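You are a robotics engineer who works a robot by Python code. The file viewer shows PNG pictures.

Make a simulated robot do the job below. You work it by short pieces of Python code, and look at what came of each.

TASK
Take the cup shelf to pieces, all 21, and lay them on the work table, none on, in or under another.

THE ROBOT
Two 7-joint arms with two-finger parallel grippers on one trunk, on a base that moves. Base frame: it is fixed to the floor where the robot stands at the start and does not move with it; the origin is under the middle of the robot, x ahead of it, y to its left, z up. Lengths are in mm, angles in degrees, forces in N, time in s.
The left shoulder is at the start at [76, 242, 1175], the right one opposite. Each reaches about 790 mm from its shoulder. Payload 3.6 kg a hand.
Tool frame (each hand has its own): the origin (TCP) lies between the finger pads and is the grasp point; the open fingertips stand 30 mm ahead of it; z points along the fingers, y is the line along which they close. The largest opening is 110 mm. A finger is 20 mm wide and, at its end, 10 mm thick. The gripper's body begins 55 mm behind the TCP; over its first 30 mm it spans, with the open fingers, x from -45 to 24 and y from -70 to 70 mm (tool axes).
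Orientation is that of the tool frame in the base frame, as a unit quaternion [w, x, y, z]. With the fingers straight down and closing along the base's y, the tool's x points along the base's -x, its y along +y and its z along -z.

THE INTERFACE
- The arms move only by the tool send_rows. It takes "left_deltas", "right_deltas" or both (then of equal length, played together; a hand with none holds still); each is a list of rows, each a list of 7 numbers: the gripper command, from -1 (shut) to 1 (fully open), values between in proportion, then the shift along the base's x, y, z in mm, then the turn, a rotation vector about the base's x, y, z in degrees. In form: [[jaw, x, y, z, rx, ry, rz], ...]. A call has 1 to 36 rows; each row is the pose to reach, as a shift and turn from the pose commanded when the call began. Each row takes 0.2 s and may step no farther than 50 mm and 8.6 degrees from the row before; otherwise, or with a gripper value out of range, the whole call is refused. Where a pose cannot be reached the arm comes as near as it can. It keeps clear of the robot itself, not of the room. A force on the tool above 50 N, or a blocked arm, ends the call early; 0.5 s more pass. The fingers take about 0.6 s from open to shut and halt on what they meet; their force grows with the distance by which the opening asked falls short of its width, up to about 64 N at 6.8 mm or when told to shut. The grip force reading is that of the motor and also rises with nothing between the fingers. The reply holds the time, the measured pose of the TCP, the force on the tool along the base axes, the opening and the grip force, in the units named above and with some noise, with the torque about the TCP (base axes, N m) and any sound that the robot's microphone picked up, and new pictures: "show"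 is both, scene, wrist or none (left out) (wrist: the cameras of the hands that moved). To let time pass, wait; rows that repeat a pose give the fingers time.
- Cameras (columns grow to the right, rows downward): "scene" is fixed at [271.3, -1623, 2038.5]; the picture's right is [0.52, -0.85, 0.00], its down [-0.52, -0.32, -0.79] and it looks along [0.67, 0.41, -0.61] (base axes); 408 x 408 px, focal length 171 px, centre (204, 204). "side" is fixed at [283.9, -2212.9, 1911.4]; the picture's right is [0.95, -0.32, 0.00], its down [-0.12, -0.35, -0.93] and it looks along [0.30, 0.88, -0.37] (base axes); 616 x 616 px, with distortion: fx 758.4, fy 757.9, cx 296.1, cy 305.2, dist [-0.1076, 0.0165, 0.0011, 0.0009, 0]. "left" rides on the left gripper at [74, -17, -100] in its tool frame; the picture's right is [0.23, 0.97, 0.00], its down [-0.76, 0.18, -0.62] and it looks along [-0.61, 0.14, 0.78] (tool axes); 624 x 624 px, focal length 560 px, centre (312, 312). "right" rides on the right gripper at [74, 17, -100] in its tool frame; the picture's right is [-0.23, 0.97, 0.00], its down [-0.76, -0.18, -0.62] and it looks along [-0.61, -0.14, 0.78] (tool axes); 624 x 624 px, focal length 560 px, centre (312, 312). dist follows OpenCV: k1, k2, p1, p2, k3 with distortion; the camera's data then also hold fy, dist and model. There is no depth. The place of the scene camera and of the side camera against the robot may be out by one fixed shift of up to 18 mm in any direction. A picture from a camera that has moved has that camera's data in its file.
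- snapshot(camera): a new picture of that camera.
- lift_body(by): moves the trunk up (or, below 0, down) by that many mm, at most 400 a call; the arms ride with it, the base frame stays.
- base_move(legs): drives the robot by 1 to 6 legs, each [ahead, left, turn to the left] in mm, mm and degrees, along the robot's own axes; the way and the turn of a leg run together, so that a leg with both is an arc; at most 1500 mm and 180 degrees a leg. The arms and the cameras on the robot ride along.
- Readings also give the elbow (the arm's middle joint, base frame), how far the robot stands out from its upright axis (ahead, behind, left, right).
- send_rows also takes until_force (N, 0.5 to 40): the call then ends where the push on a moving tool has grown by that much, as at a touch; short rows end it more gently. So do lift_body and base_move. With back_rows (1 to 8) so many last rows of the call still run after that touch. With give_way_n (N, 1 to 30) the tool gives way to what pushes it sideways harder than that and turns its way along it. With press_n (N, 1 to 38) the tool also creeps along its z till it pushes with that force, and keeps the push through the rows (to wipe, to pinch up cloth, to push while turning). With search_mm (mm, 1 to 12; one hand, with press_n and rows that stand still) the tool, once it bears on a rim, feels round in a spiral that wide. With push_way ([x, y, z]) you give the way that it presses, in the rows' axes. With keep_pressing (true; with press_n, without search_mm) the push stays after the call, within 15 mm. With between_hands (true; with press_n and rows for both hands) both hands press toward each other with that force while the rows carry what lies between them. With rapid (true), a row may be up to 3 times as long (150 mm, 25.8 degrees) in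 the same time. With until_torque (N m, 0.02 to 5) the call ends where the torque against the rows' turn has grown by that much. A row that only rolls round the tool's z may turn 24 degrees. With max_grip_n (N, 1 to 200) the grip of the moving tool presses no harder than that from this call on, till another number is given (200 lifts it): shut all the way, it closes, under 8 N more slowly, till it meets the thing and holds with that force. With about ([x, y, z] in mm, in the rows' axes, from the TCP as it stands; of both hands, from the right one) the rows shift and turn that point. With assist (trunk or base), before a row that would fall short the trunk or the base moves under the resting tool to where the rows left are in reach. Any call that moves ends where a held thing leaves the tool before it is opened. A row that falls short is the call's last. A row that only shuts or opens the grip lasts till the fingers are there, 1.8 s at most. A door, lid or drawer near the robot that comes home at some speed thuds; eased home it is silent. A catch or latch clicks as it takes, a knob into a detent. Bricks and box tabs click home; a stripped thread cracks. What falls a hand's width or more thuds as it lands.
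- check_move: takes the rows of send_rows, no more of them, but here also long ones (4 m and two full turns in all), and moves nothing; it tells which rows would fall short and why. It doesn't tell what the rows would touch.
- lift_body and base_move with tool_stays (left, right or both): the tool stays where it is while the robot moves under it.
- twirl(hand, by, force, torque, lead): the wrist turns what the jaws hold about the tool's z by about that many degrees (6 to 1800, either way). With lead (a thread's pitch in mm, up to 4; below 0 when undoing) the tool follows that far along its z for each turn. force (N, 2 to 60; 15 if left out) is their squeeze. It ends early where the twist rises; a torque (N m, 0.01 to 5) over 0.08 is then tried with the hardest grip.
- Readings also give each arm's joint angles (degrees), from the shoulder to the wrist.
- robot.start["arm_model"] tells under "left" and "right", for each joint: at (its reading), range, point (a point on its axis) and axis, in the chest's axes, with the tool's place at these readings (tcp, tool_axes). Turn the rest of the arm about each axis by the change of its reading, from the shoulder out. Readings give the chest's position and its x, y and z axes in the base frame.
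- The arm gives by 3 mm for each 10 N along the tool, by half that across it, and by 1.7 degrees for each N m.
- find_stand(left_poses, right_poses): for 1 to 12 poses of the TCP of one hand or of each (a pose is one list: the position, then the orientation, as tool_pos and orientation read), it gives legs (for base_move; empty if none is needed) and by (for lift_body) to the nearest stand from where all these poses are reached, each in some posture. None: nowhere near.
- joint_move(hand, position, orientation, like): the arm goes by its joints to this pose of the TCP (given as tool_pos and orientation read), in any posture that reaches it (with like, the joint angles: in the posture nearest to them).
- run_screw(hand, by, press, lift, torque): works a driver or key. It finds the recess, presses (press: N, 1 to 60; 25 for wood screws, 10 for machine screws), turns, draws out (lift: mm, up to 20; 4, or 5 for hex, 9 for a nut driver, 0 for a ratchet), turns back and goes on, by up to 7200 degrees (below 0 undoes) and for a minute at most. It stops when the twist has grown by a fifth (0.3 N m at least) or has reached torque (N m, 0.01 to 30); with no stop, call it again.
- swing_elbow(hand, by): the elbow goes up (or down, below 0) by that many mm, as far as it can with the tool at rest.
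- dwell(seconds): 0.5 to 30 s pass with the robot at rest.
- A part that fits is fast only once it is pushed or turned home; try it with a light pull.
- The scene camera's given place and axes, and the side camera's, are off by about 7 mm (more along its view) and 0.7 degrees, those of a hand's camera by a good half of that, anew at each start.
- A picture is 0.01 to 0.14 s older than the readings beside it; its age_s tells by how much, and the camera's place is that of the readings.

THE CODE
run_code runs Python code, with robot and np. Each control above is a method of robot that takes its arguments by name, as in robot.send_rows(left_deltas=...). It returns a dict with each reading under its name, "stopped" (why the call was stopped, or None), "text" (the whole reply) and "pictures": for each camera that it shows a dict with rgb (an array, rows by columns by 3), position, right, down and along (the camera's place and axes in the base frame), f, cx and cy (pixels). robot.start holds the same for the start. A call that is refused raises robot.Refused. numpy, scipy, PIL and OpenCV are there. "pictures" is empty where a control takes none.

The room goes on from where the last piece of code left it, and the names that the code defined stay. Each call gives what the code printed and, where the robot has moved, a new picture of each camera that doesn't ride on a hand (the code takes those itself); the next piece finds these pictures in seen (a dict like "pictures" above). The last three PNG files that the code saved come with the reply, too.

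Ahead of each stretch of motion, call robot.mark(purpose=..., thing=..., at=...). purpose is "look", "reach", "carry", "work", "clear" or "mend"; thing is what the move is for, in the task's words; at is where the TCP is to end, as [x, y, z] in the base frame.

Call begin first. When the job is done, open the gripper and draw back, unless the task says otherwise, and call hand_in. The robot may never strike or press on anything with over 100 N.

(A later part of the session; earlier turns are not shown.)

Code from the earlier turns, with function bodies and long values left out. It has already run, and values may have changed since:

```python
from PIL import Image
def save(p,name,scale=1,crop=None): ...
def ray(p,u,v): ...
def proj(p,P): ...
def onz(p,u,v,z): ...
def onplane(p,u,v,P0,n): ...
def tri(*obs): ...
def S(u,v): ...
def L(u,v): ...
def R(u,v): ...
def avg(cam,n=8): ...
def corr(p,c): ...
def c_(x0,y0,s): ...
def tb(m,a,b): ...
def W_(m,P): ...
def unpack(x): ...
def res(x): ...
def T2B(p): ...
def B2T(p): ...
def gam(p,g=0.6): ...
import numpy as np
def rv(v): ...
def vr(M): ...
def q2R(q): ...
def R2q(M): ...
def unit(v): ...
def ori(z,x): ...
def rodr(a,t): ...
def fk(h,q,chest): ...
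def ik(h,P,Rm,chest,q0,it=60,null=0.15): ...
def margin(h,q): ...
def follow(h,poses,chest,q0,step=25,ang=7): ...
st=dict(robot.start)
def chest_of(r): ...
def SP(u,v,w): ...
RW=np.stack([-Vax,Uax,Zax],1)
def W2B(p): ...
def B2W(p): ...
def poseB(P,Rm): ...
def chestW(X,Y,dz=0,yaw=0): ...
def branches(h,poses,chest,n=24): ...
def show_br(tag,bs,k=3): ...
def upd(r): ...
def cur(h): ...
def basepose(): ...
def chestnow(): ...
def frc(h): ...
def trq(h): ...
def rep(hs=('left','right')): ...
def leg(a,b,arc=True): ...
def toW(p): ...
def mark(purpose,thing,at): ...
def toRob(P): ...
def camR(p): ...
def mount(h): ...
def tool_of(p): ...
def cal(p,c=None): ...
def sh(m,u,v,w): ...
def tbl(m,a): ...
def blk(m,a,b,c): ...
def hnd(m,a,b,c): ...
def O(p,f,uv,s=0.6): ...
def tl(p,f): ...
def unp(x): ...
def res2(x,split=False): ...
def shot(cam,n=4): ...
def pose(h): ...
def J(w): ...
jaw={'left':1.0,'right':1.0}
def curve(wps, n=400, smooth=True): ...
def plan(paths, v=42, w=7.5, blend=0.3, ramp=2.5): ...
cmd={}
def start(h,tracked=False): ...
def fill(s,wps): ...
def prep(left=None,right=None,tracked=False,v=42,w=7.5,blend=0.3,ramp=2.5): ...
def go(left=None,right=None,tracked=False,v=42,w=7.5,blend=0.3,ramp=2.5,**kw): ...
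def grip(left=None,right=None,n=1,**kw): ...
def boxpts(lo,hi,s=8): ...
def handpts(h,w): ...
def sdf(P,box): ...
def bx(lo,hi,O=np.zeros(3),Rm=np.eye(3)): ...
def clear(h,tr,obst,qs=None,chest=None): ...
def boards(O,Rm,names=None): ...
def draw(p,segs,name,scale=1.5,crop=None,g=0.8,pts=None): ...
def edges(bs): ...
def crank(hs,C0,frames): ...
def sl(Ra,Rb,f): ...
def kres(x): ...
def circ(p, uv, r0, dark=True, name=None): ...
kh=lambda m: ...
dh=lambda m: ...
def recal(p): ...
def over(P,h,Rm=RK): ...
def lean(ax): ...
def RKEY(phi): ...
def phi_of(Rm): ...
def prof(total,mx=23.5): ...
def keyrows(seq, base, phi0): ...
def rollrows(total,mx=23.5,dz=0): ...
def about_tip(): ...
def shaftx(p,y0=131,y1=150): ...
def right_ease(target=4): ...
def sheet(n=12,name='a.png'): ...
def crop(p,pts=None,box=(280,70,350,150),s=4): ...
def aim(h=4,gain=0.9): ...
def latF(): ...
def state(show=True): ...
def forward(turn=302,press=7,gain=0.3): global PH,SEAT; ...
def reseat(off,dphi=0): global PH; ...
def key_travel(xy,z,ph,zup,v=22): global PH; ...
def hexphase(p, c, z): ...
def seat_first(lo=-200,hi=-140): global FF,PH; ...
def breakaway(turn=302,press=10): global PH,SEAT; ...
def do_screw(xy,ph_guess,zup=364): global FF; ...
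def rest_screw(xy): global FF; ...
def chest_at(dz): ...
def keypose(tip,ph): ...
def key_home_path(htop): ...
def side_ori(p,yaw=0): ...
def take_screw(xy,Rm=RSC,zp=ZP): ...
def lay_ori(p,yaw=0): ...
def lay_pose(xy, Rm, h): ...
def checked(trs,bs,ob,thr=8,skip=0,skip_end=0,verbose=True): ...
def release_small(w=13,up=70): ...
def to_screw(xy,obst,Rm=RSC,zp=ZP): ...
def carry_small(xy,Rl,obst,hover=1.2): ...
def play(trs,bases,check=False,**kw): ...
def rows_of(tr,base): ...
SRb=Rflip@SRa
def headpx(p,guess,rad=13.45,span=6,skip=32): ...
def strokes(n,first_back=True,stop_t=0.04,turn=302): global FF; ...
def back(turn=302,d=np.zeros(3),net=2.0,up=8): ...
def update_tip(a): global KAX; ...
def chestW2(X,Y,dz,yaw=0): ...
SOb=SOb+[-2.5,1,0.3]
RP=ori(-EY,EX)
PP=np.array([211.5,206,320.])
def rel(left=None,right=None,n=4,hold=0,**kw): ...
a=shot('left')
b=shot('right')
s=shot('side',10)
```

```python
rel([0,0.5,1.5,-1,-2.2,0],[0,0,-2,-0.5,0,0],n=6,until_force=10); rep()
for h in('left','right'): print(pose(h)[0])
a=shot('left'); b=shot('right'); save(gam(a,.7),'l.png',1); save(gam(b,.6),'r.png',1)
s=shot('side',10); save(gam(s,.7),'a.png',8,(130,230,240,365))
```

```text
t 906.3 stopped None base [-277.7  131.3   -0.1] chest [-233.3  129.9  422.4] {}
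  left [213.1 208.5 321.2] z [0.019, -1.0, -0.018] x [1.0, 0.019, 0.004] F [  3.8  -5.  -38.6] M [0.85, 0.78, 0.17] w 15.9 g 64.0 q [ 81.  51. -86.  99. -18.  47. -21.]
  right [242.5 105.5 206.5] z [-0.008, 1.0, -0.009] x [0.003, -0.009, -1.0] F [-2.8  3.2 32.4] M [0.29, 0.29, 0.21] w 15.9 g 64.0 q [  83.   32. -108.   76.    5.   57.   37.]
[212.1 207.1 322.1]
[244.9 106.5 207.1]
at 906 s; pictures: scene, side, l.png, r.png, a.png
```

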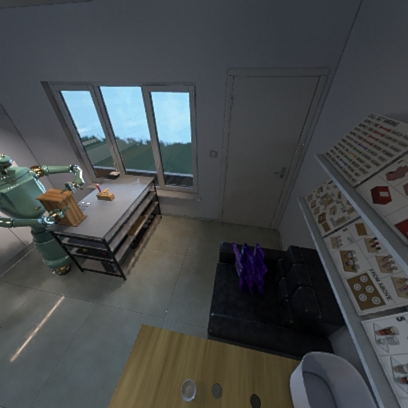

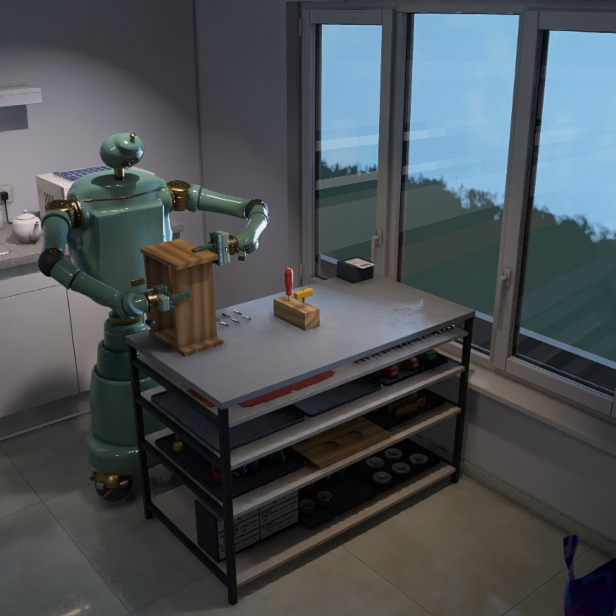

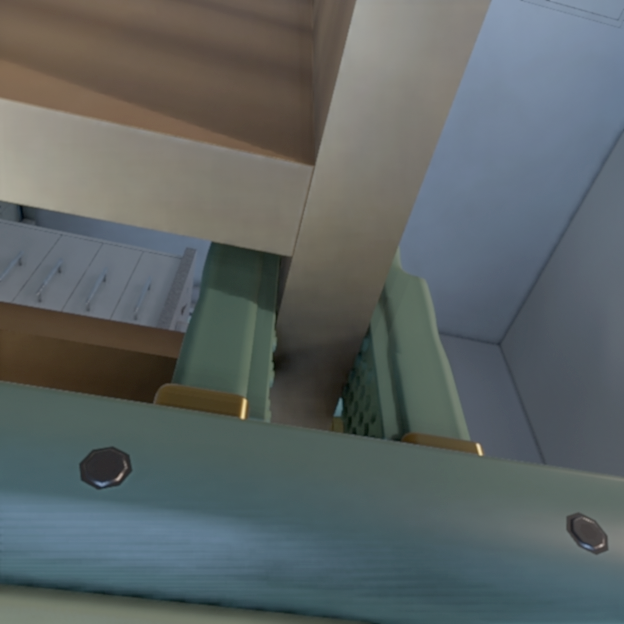

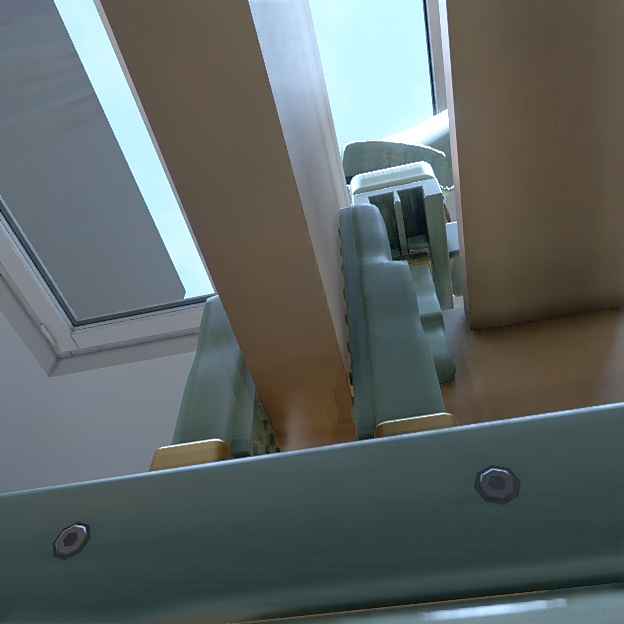

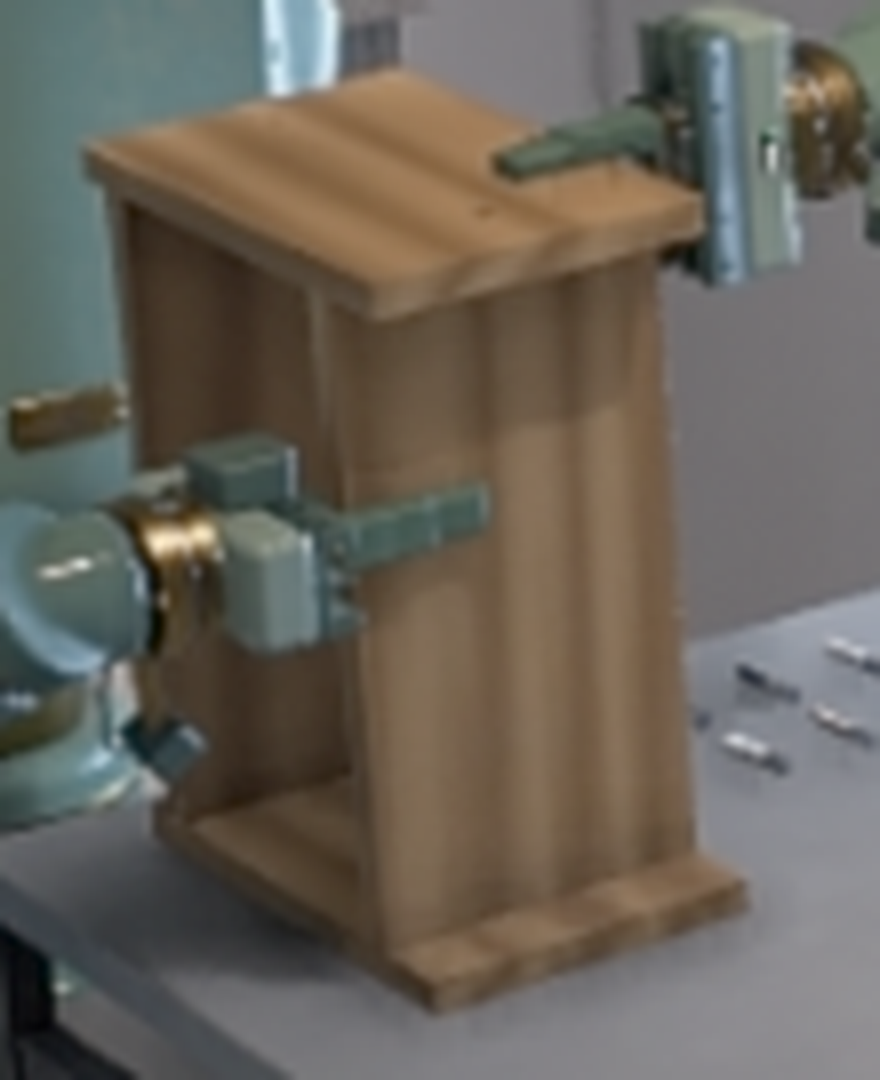

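```python
rel([0,0.5,3,-0.3,-1.5,0],[0,0,-2.5,0,0,0],n=6,until_force=8); rep()
for h in('left','right'): print(pose(h)[0])
a=shot('left'); b=shot('right'); save(gam(a,.7),'l.png',1); save(gam(b,.6),'r.png',1)
s=shot('side',10); save(gam(s,.7),'a.png',8,(130,230,240,365))
```

```text
t 907.9 stopped None base [-277.8  131.2   -0.1] chest [-233.5  129.5  422.3] {}
  left [213.2 208.6 322.4] z [0.019, -1.0, -0.024] x [1.0, 0.018, 0.015] F [  1.8  -7.8 -44.8] M [1.0, 1.41, 0.25] w 16.0 g 63.9 q [ 81.  51. -86.  99. -18.  47. -21.]
  right [242.6 105.2 206.3] z [-0.011, 1.0, -0.009] x [0.003, -0.009, -1.0] F [-4.   3.3 39. ] M [0.11, 0.28, 0.13] w 15.9 g 63.7 q [  83.   32. -108.   76.    5.   57.   37.]
[211.9 207.  322.5]
[245.  106.1 206.3]
at 908 s; pictures: scene, side, l.png, r.png, a.png
```

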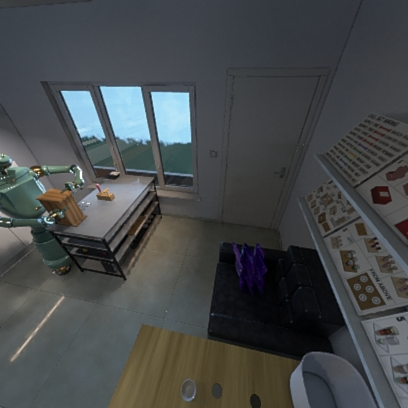

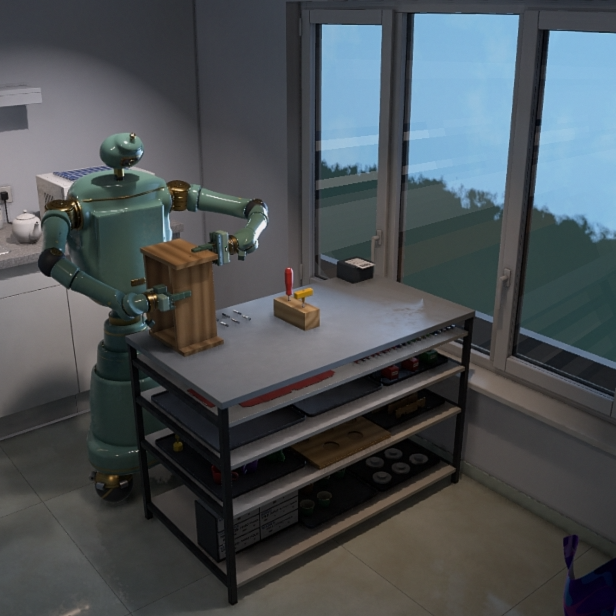

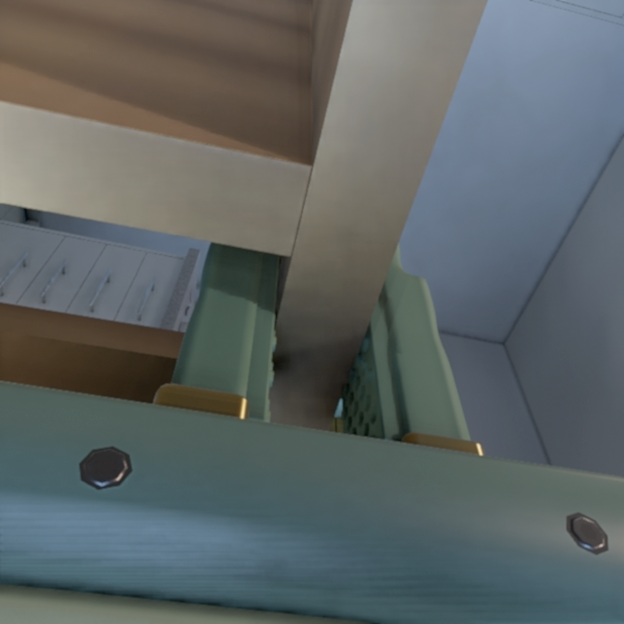

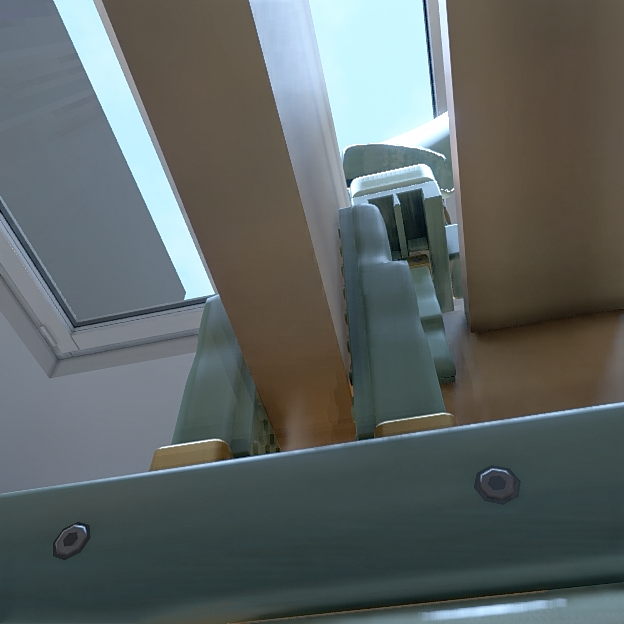

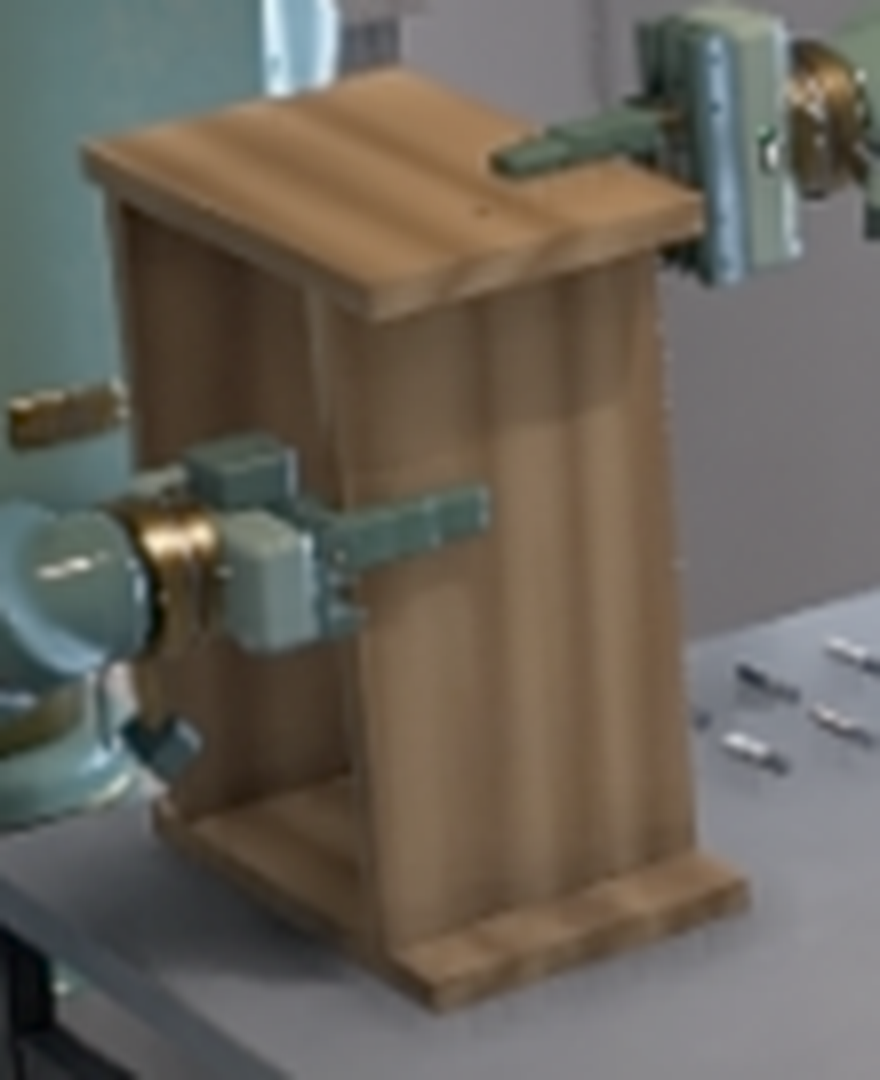

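```python
import inspect
pl=shot('left',4); pr=shot('right',4); ps=shot('side',4)
save(gam(pl,0.7),'l.png',1.5); save(gam(pr,0.7),'r.png',1.5); 
save(gam(ps,0.7),'s.png',1.5)
rep()
print(cmd, jaw)
print(SOb,SRb)
print(boards(SOb,SRb))
```

```text
t 907.9 stopped None base [-277.8  131.2   -0.1] chest [-233.5  129.5  422.3] {}
  left [213.2 208.6 322.4] z [0.019, -1.0, -0.024] x [1.0, 0.018, 0.015] F [  1.8  -7.8 -44.8] M [1.0, 1.41, 0.25] w 16.0 g 63.9 q [ 81.  51. -86.  99. -18.  47. -21.]
  right [242.6 105.2 206.3] z [-0.011, 1.0, -0.009] x [0.003, -0.009, -1.0] F [-4.   3.3 39. ] M [0.11, 0.28, 0.13] w 15.9 g 63.7 q [  83.   32. -108.   76.    5.   57.   37.]
{'left': (array([211.5, 207.5, 338.2]), array([[ 1. , -0.1, -0. ],
       [ 0. ,  0. , -1. ],
       [ 0.1,  1. ,  0. ]])), 'right': (array([242.5, 102.2, 185.1]), array([[-0., -1., -0.],
       [-0., -0.,  1.],
       [-1.,  0., -0.]]))} {'left': -1.0, 'right': -1.0}
[40.5 69.7 -3.4] [[ 0.  0.  1.]
 [ 1. -0.  0.]
 [ 0.  1. -0.]]
{'A': (array([165. , 147.9, 320.1]), array([[ 0.,  0.,  1.],
       [ 1., -0.,  0.],
       [ 0.,  1., -0.]]), array([ 79.5,   7.8, 124.5])), 'B': (array([165. , 149.1,   4.7]), array([[ 0.,  0.,  1.],
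       [ 1., -0.,  0.],
       [ 0.,  1., -0.]]), array([ 79.5,   7.8, 124.5])), 'top': (array([240.8, 148.8, 162.4]), array([[ 0.,  0.,  1.],
       [ 1., -0.,  0.],
       [ 0.,  1., -0.]]), array([ 77.8, 150. ,   7.8])), 'bot': (array([ 62.7, 148.8, 162.4]), array([[ 0.,  0.,  1.],
       [ 1., -0.,  0.],
       [ 0.,  1., -0.]]), array([ 77.8, 150. ,   7.8])), 'rail': (array([153.2, 215.2, 162.7]), array([[ 0.,  0.,  1.],
       [ 1., -0.,  0.],
       [ 0.,  1., -0.]]), array([  7.8, 150. ,  34.8]))}
at 908 s; pictures: l.png, r.png, s.png
```

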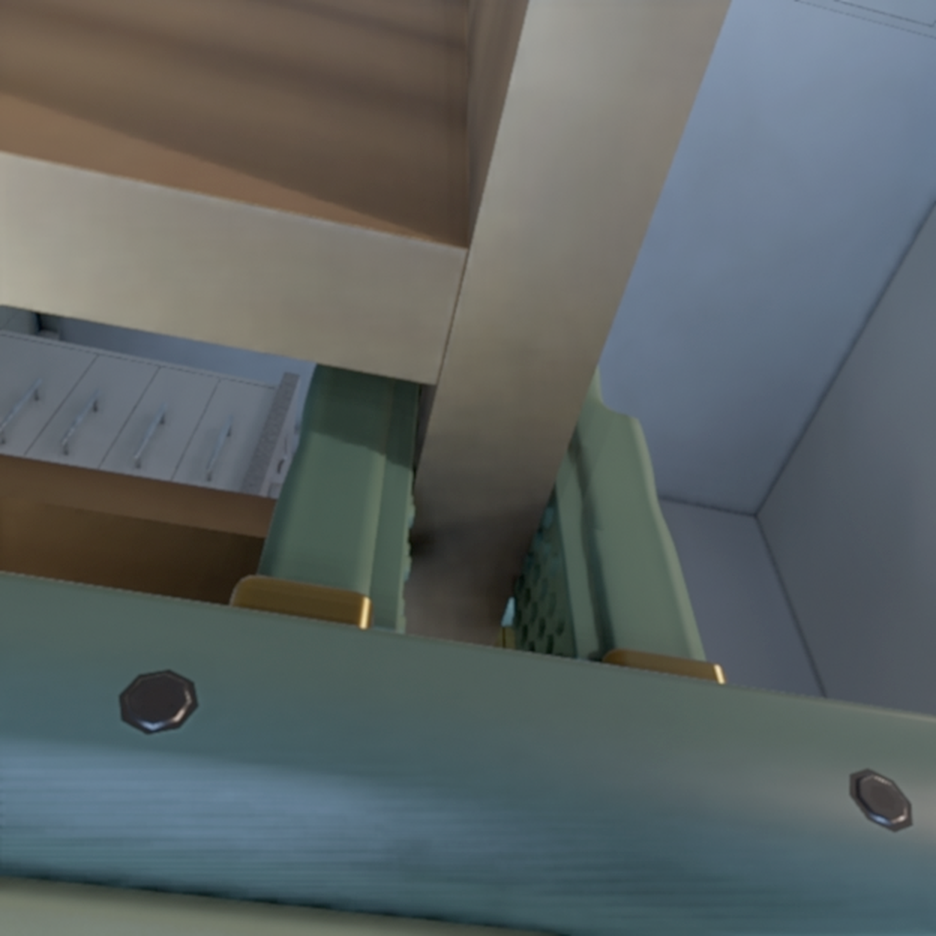

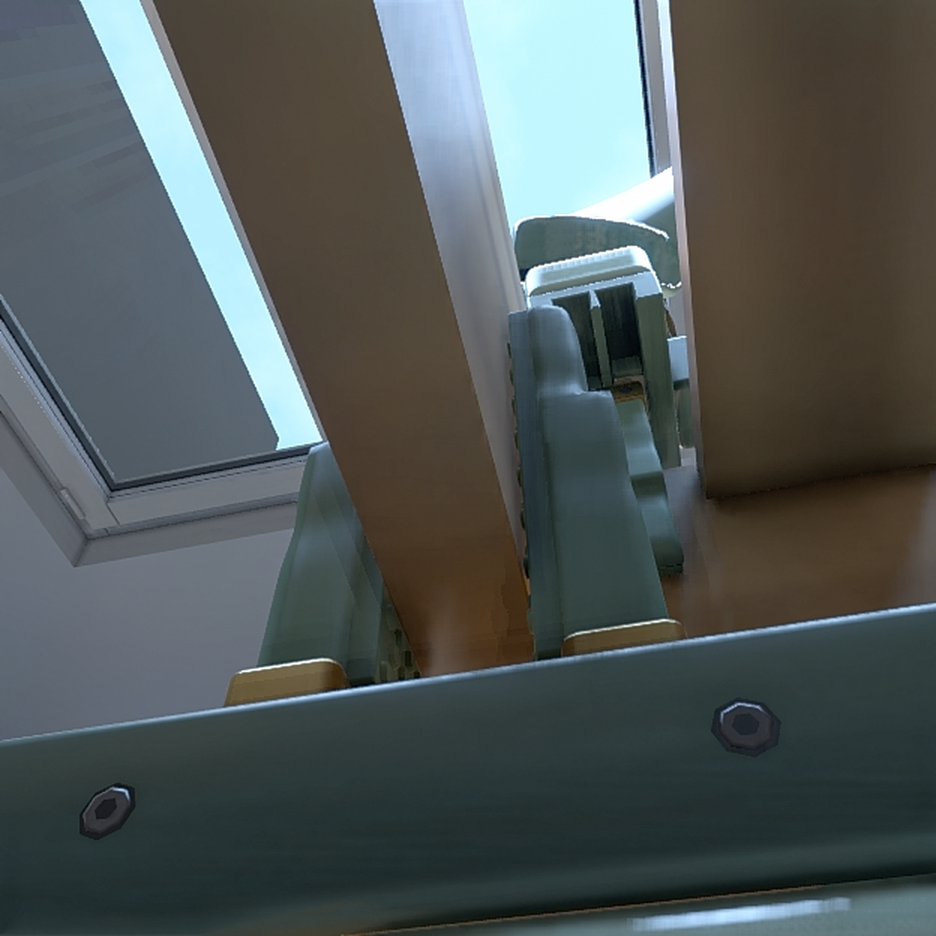

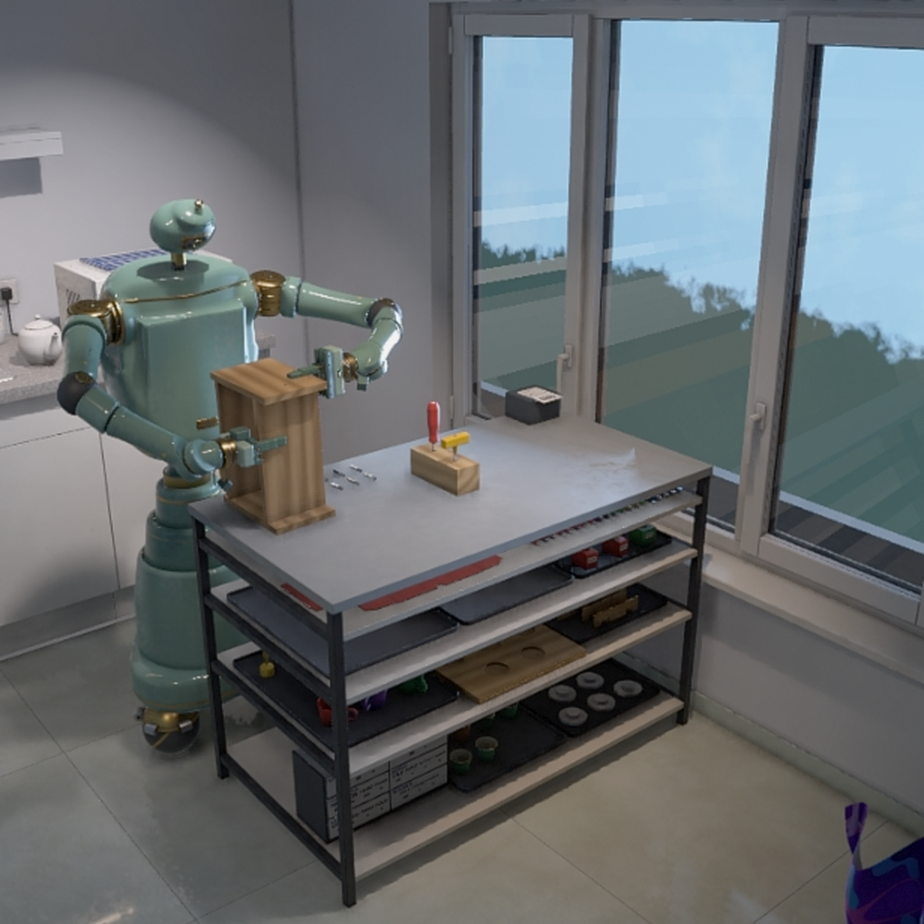

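```python
def look(tag='',zl=(250,100,380,300),zr=(440,270,624,370)):
    global pl,pr
    pl=shot('left',4); pr=shot('right',4)
    a=Image.fromarray(gam(pl,0.7)['rgb']).crop(zl); a=a.resize((a.width*4,a.height*4),Image.LANCZOS)
    b=Image.fromarray(gam(pr,0.55)['rgb']).crop(zr); b=b.resize((b.width*3,b.height*3),Image.LANCZOS)
    im=Image.new('RGB',(a.width+b.width,max(a.height,b.height))); im.paste(a,(0,0)); im.paste(b,(a.width,0)); im.save('z%s.png'%tag)
def fr():
    for h in('left','right'):
        t,R=cur(h); print(' ',h,t.round(1),'F',frc(h).round(1),'M',np.round(trq(h),2),'z',R[:,2].round(3),'x',R[:,0].round(3),'w',round(st[h+'_gripper_width'],1))
look('0')
mark('work','top side panel',cur('left')[0])
r=rel(left=[-5,-1,-1.5],n=4,hold=2); fr(); look('1')
```

```text
left [212.3 208.5 323.1] F [  9.7  -5.8 -39.7] M [1.3 1.3 0.6] z [ 0. -1. -0.] x [1. 0. 0.] w 15.9
  right [242.9 106.7 204.9] F [-4.9  5.2 39.2] M [0.1 0.2 0.5] z [-0.  1. -0.] x [ 0. -0. -1.] w 15.9
at 909 s; pictures: scene, side, z0.png, z1.png
```

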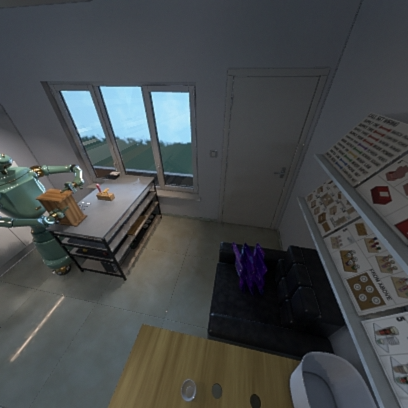

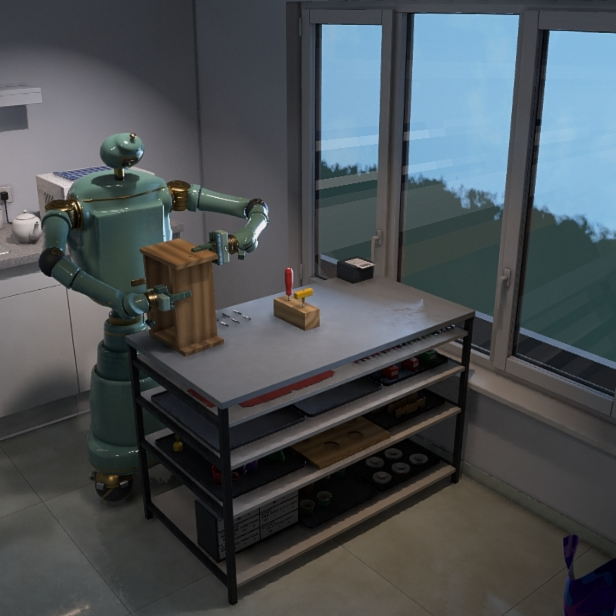

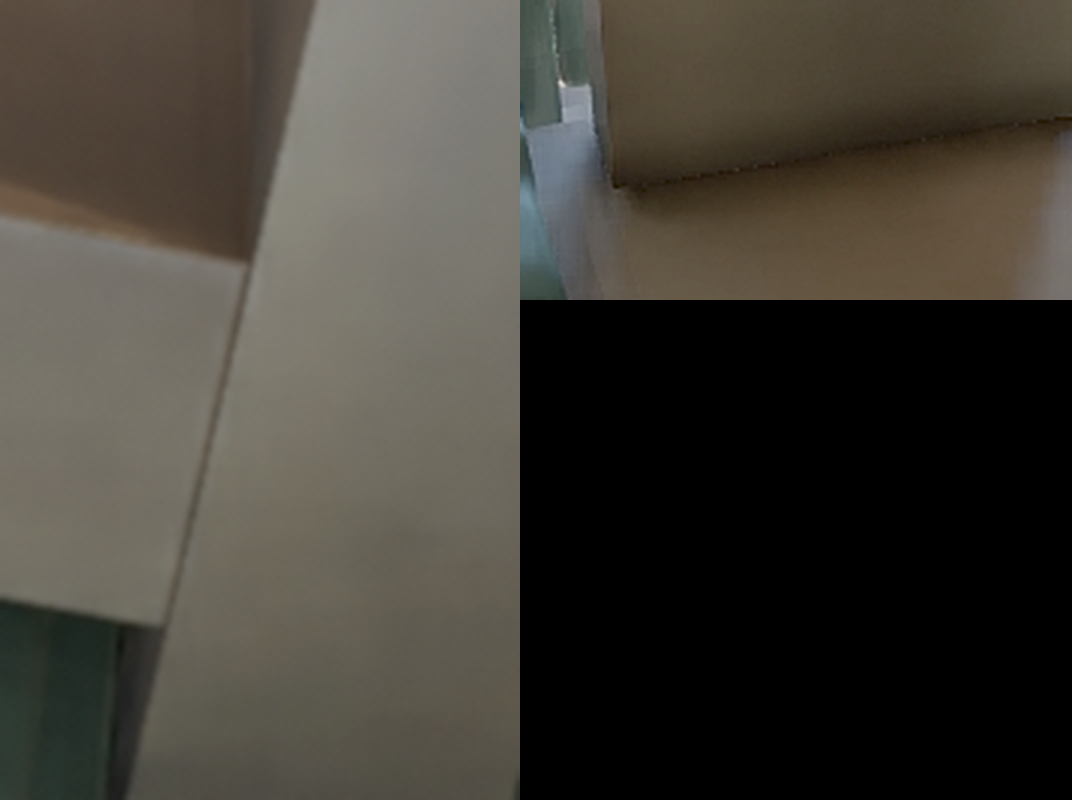

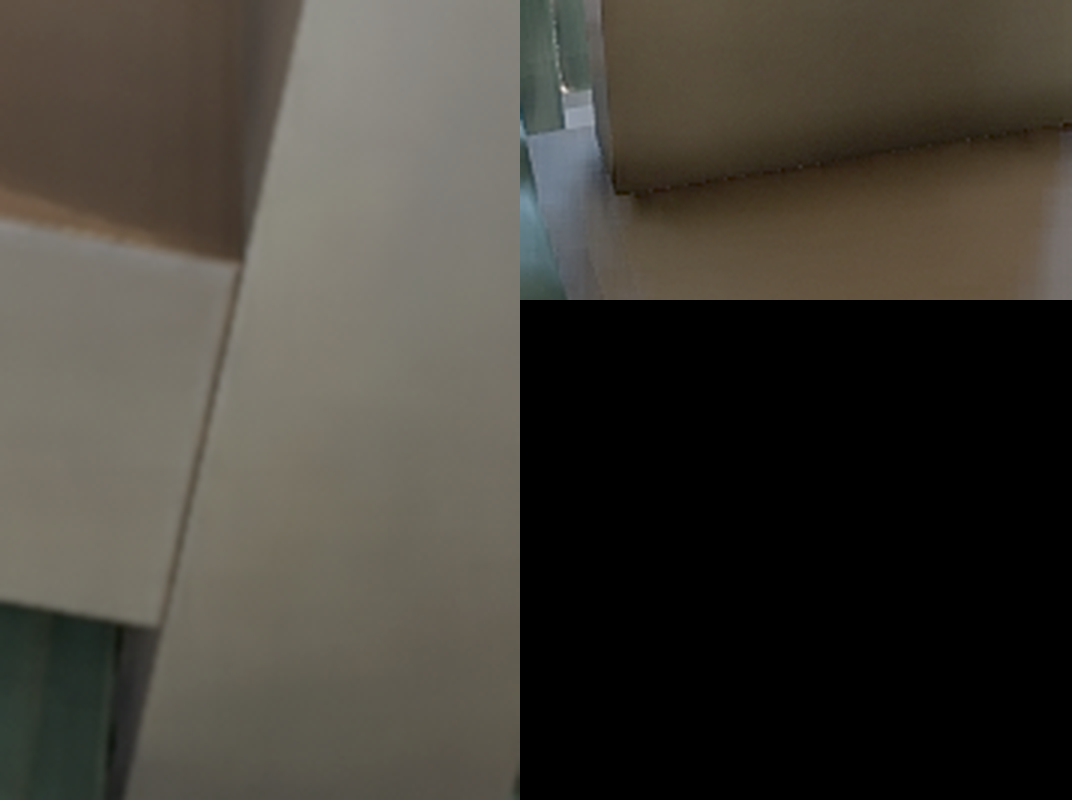

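```python
r=rel(left=[-4,0,-0.5],right=[5,0,0.5],n=4,hold=2); fr(); look('1')
```

```text
left [209.1 209.8 323.9] F [ 18.1  -4.6 -36.3] M [1.4 1.2 0.6] z [ 0. -1. -0.] x [1. 0. 0.] w 16.5
  right [243.9 108.7 206.2] F [-19.3   7.   37.4] M [0.1 0.1 0.7] z [-0.  1. -0.] x [ 0. -0. -1.] w 15.9
at 911 s; pictures: scene, side, z1.png
```

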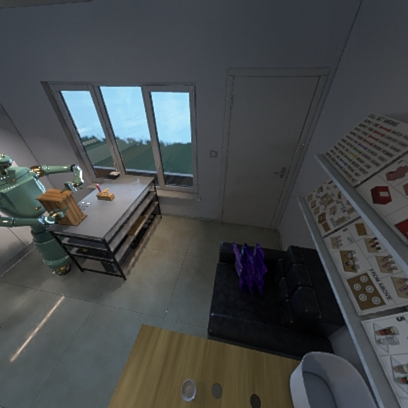

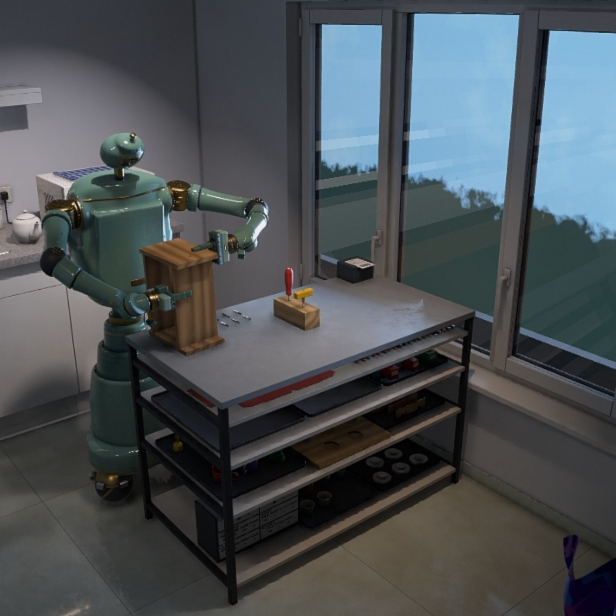

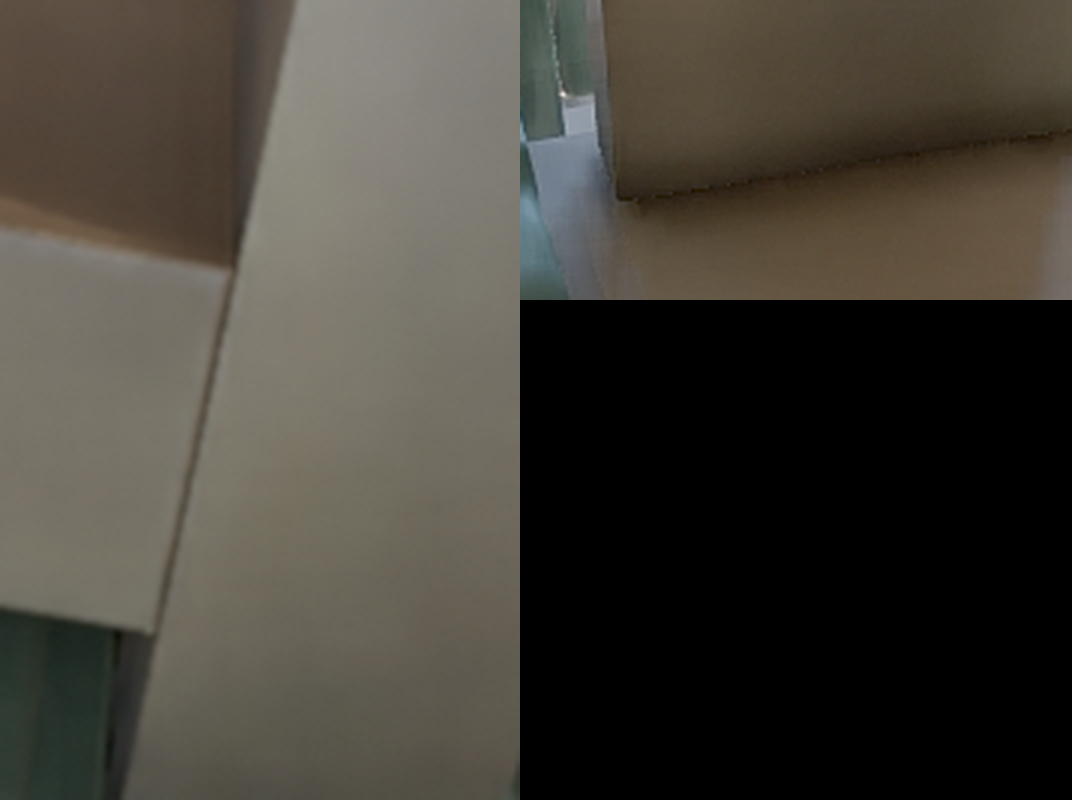

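```python
r=rel(left=[7,0,0,2.0,3.5,0],right=[-4,0,0],n=6,hold=2); fr(); look('0')
r=rel(left=[0,0,0,2.0,3.0,0],n=6,hold=2); fr(); look('1')
```

```text
left [210.5 207.5 325. ] F [  2.7  -7.2 -36.9] M [0.7 0.1 0.2] z [ 0. -1. -0.] x [1. 0. 0.] w 15.7
  right [244.2 105.8 206.1] F [-4.5  6.4 35.7] M [0.2 0.3 0.5] z [-0.  1. -0.] x [ 0. -0. -1.] w 15.9
  left [211.9 205.3 325.4] F [  7.4  -9.7 -37.8] M [-0.3 -1.3 -0.1] z [ 0.  -1.  -0.1] x [ 1.  0. -0.] w 15.7
  right [243.1 105.6 206.5] F [-5.5  4.2 36.7] M [0.2 0.2 0.4] z [-0.  1. -0.] x [ 0. -0. -1.] w 15.9
at 914 s; pictures: scene, side, z0.png, z1.png
```

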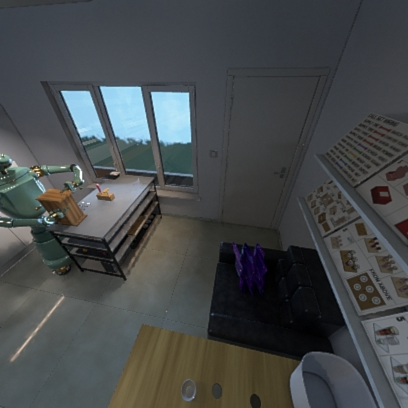

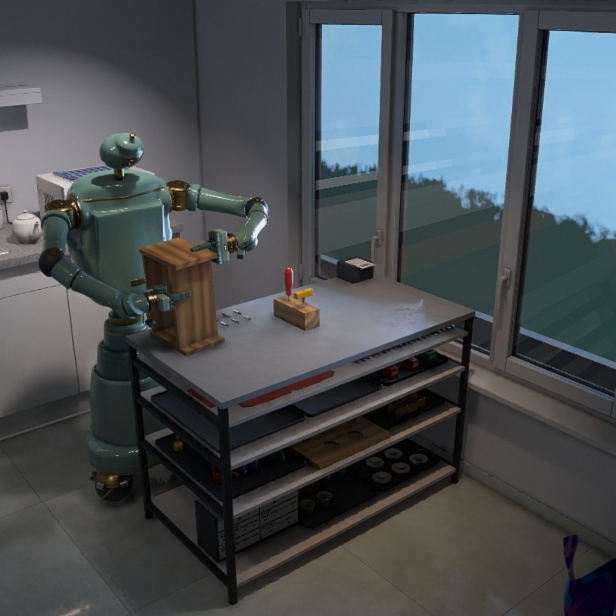

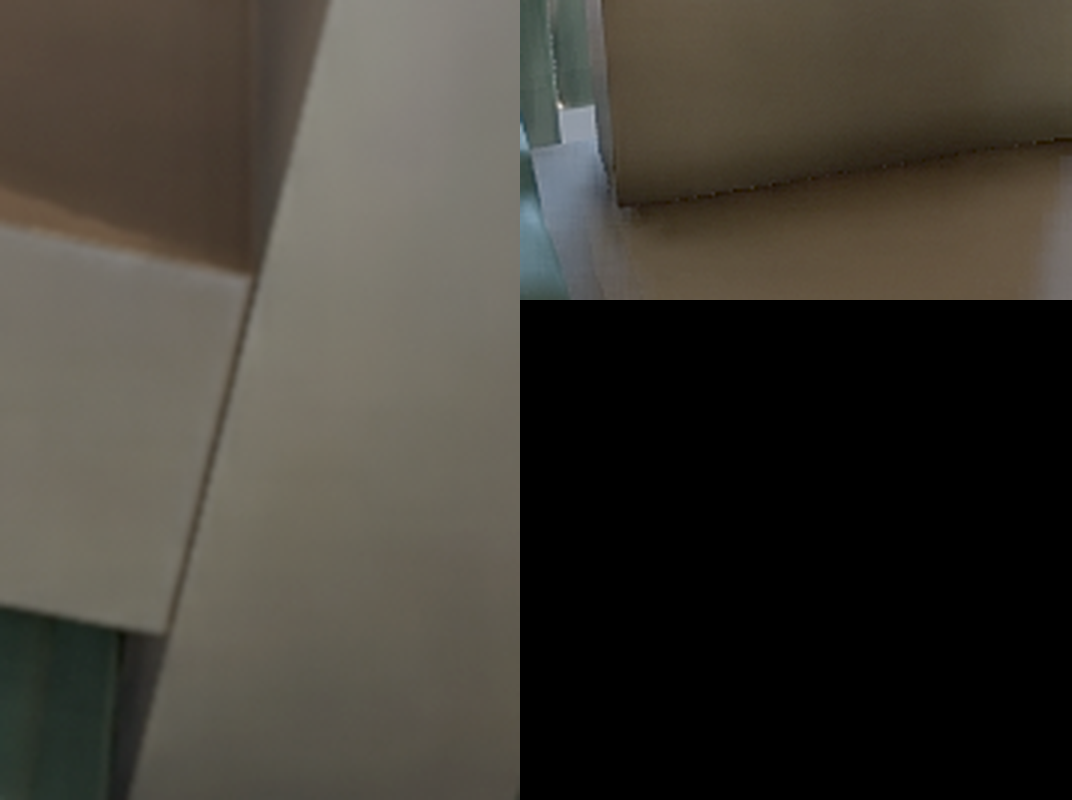

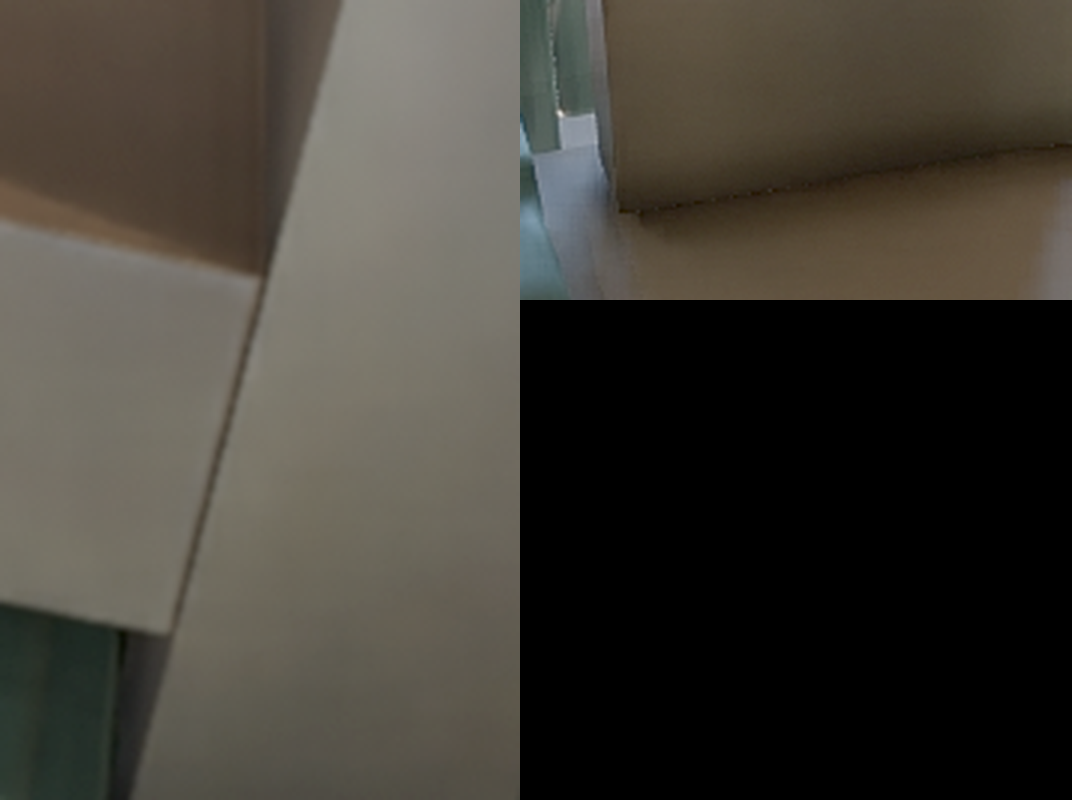

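```python
r=rel(left=[2,-4,1.5,2.5,0,0],right=[-1,0,-2],n=6,hold=2); fr(); look('0')
```

```text
left [211.2 200.6 328. ] F [  4.3  -7.9 -36.8] M [-0.8 -1.1 -0.1] z [ 0.  -1.  -0.1] x [ 1.  0. -0.] w 15.7
  right [245.5 104.8 204.8] F [-3.4 -0.2 40.4] M [0.1 0.3 0.4] z [-0.  1. -0.] x [ 0. -0. -1.] w 16.0
at 916 s; pictures: scene, side, z0.png
```

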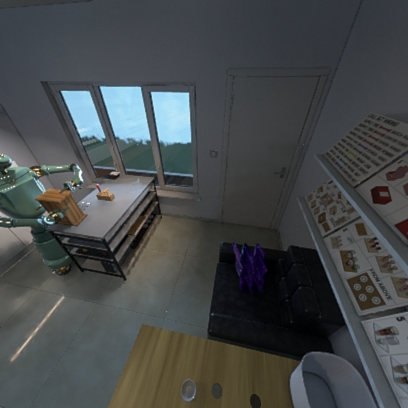

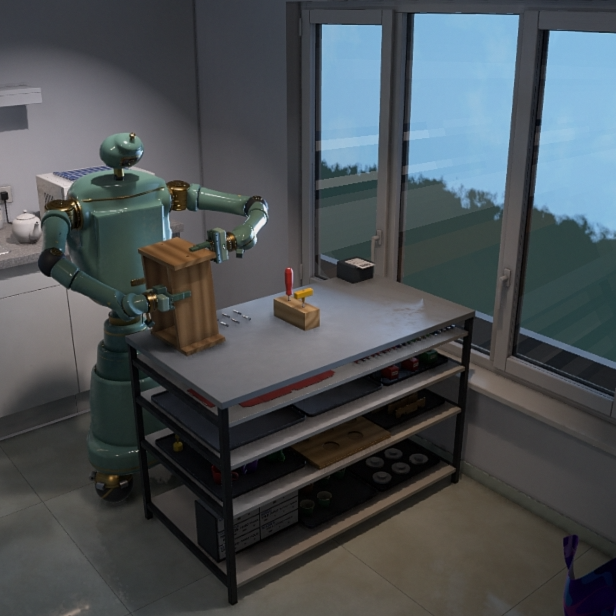

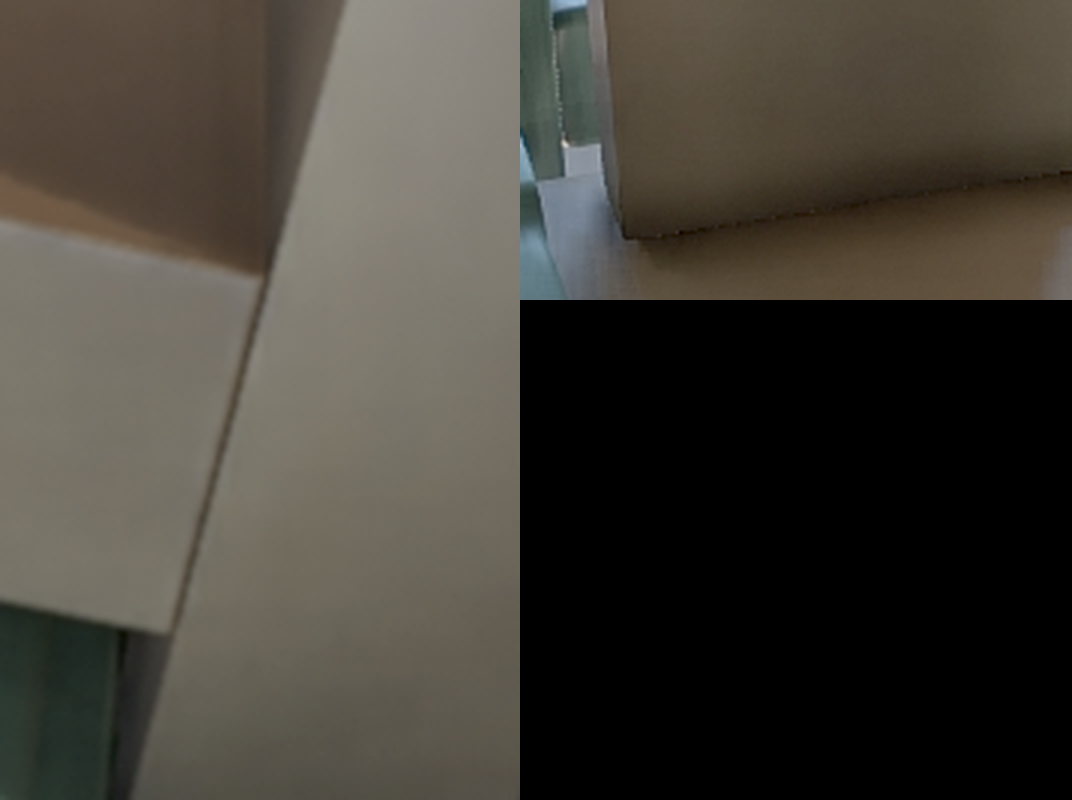

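```python
r=rel(left=[0,5,-2,-4.5,0,0],n=5,hold=1); fr()
r=rel(left=[0,2,-0.5,-3.5,0,0],n=5,hold=2); fr(); look('0')
```

```text
left [212.4 204.6 325.8] F [  4.5 -11.9 -44.2] M [ 1.1 -1.1 -0.1] z [ 0.  -1.  -0.1] x [ 1.  0. -0.] w 15.7
  right [243.4 106.  204.6] F [-3.4  6.9 39.5] M [-0.3  0.2  0.3] z [-0.  1. -0.] x [ 0. -0. -1.] w 15.9
  left [212.1 209.1 325.3] F [  1.6 -10.6 -43.1] M [ 2.4 -1.1 -0.1] z [-0. -1. -0.] x [ 1. -0. -0.] w 16.1
  right [244.2 107.5 204.1] F [-1.6 10.5 40.2] M [-0.6  0.3  0.1] z [-0.  1. -0.] x [ 0. -0. -1.] w 15.9
at 919 s; pictures: scene, side, z0.png
```

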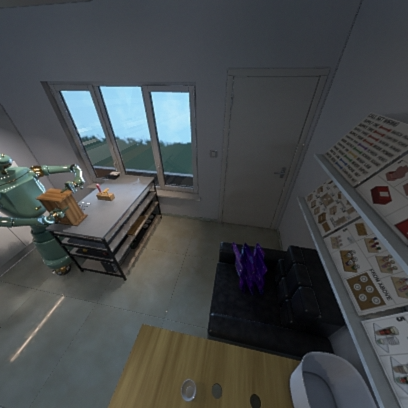

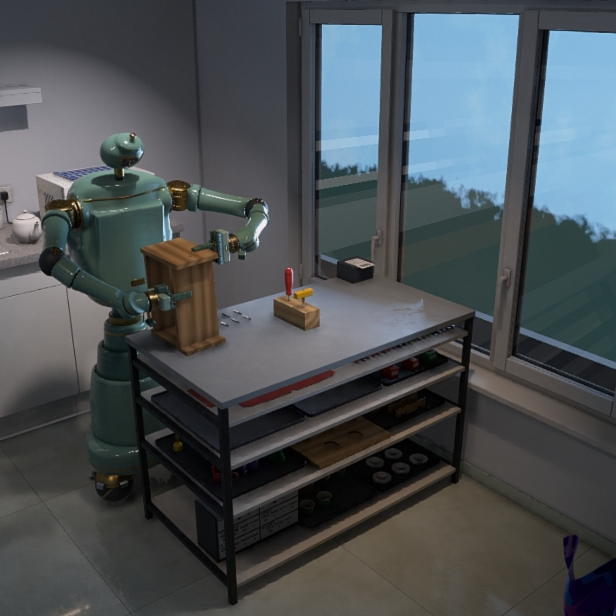

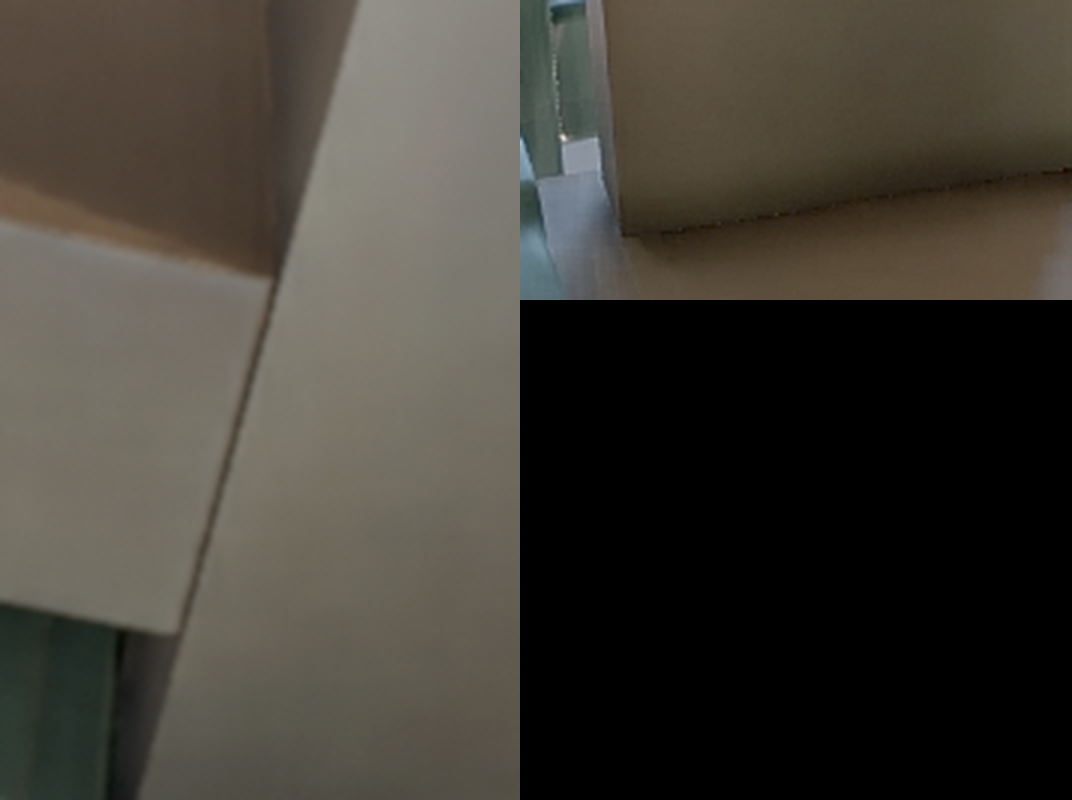

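```python
r=rel(left=[0.5,-2,1.2,0.3,0,0],right=[0,1.5,-1],n=4,hold=2); fr()
if not r['stopped'] and np.linalg.norm(frc('left'))<47.3:
    d=(48.3-np.linalg.norm(frc('left')))/2.8
    r=rel(left=[0,0,min(d,1.5)],n=3,hold=4); fr()
look('0')
```

```text
left [214.1 207.5 324.7] F [  1.   -6.6 -46.9] M [ 2.4 -1.2 -0.3] z [-0. -1. -0.] x [ 1. -0. -0.] w 16.1
  right [244.4 106.9 204.2] F [-3.1  5.3 42.9] M [-0.4  0.3  0. ] z [-0.  1. -0.] x [ 0. -0. -1.] w 15.9
at 920 s; pictures: scene, side, z0.png
```

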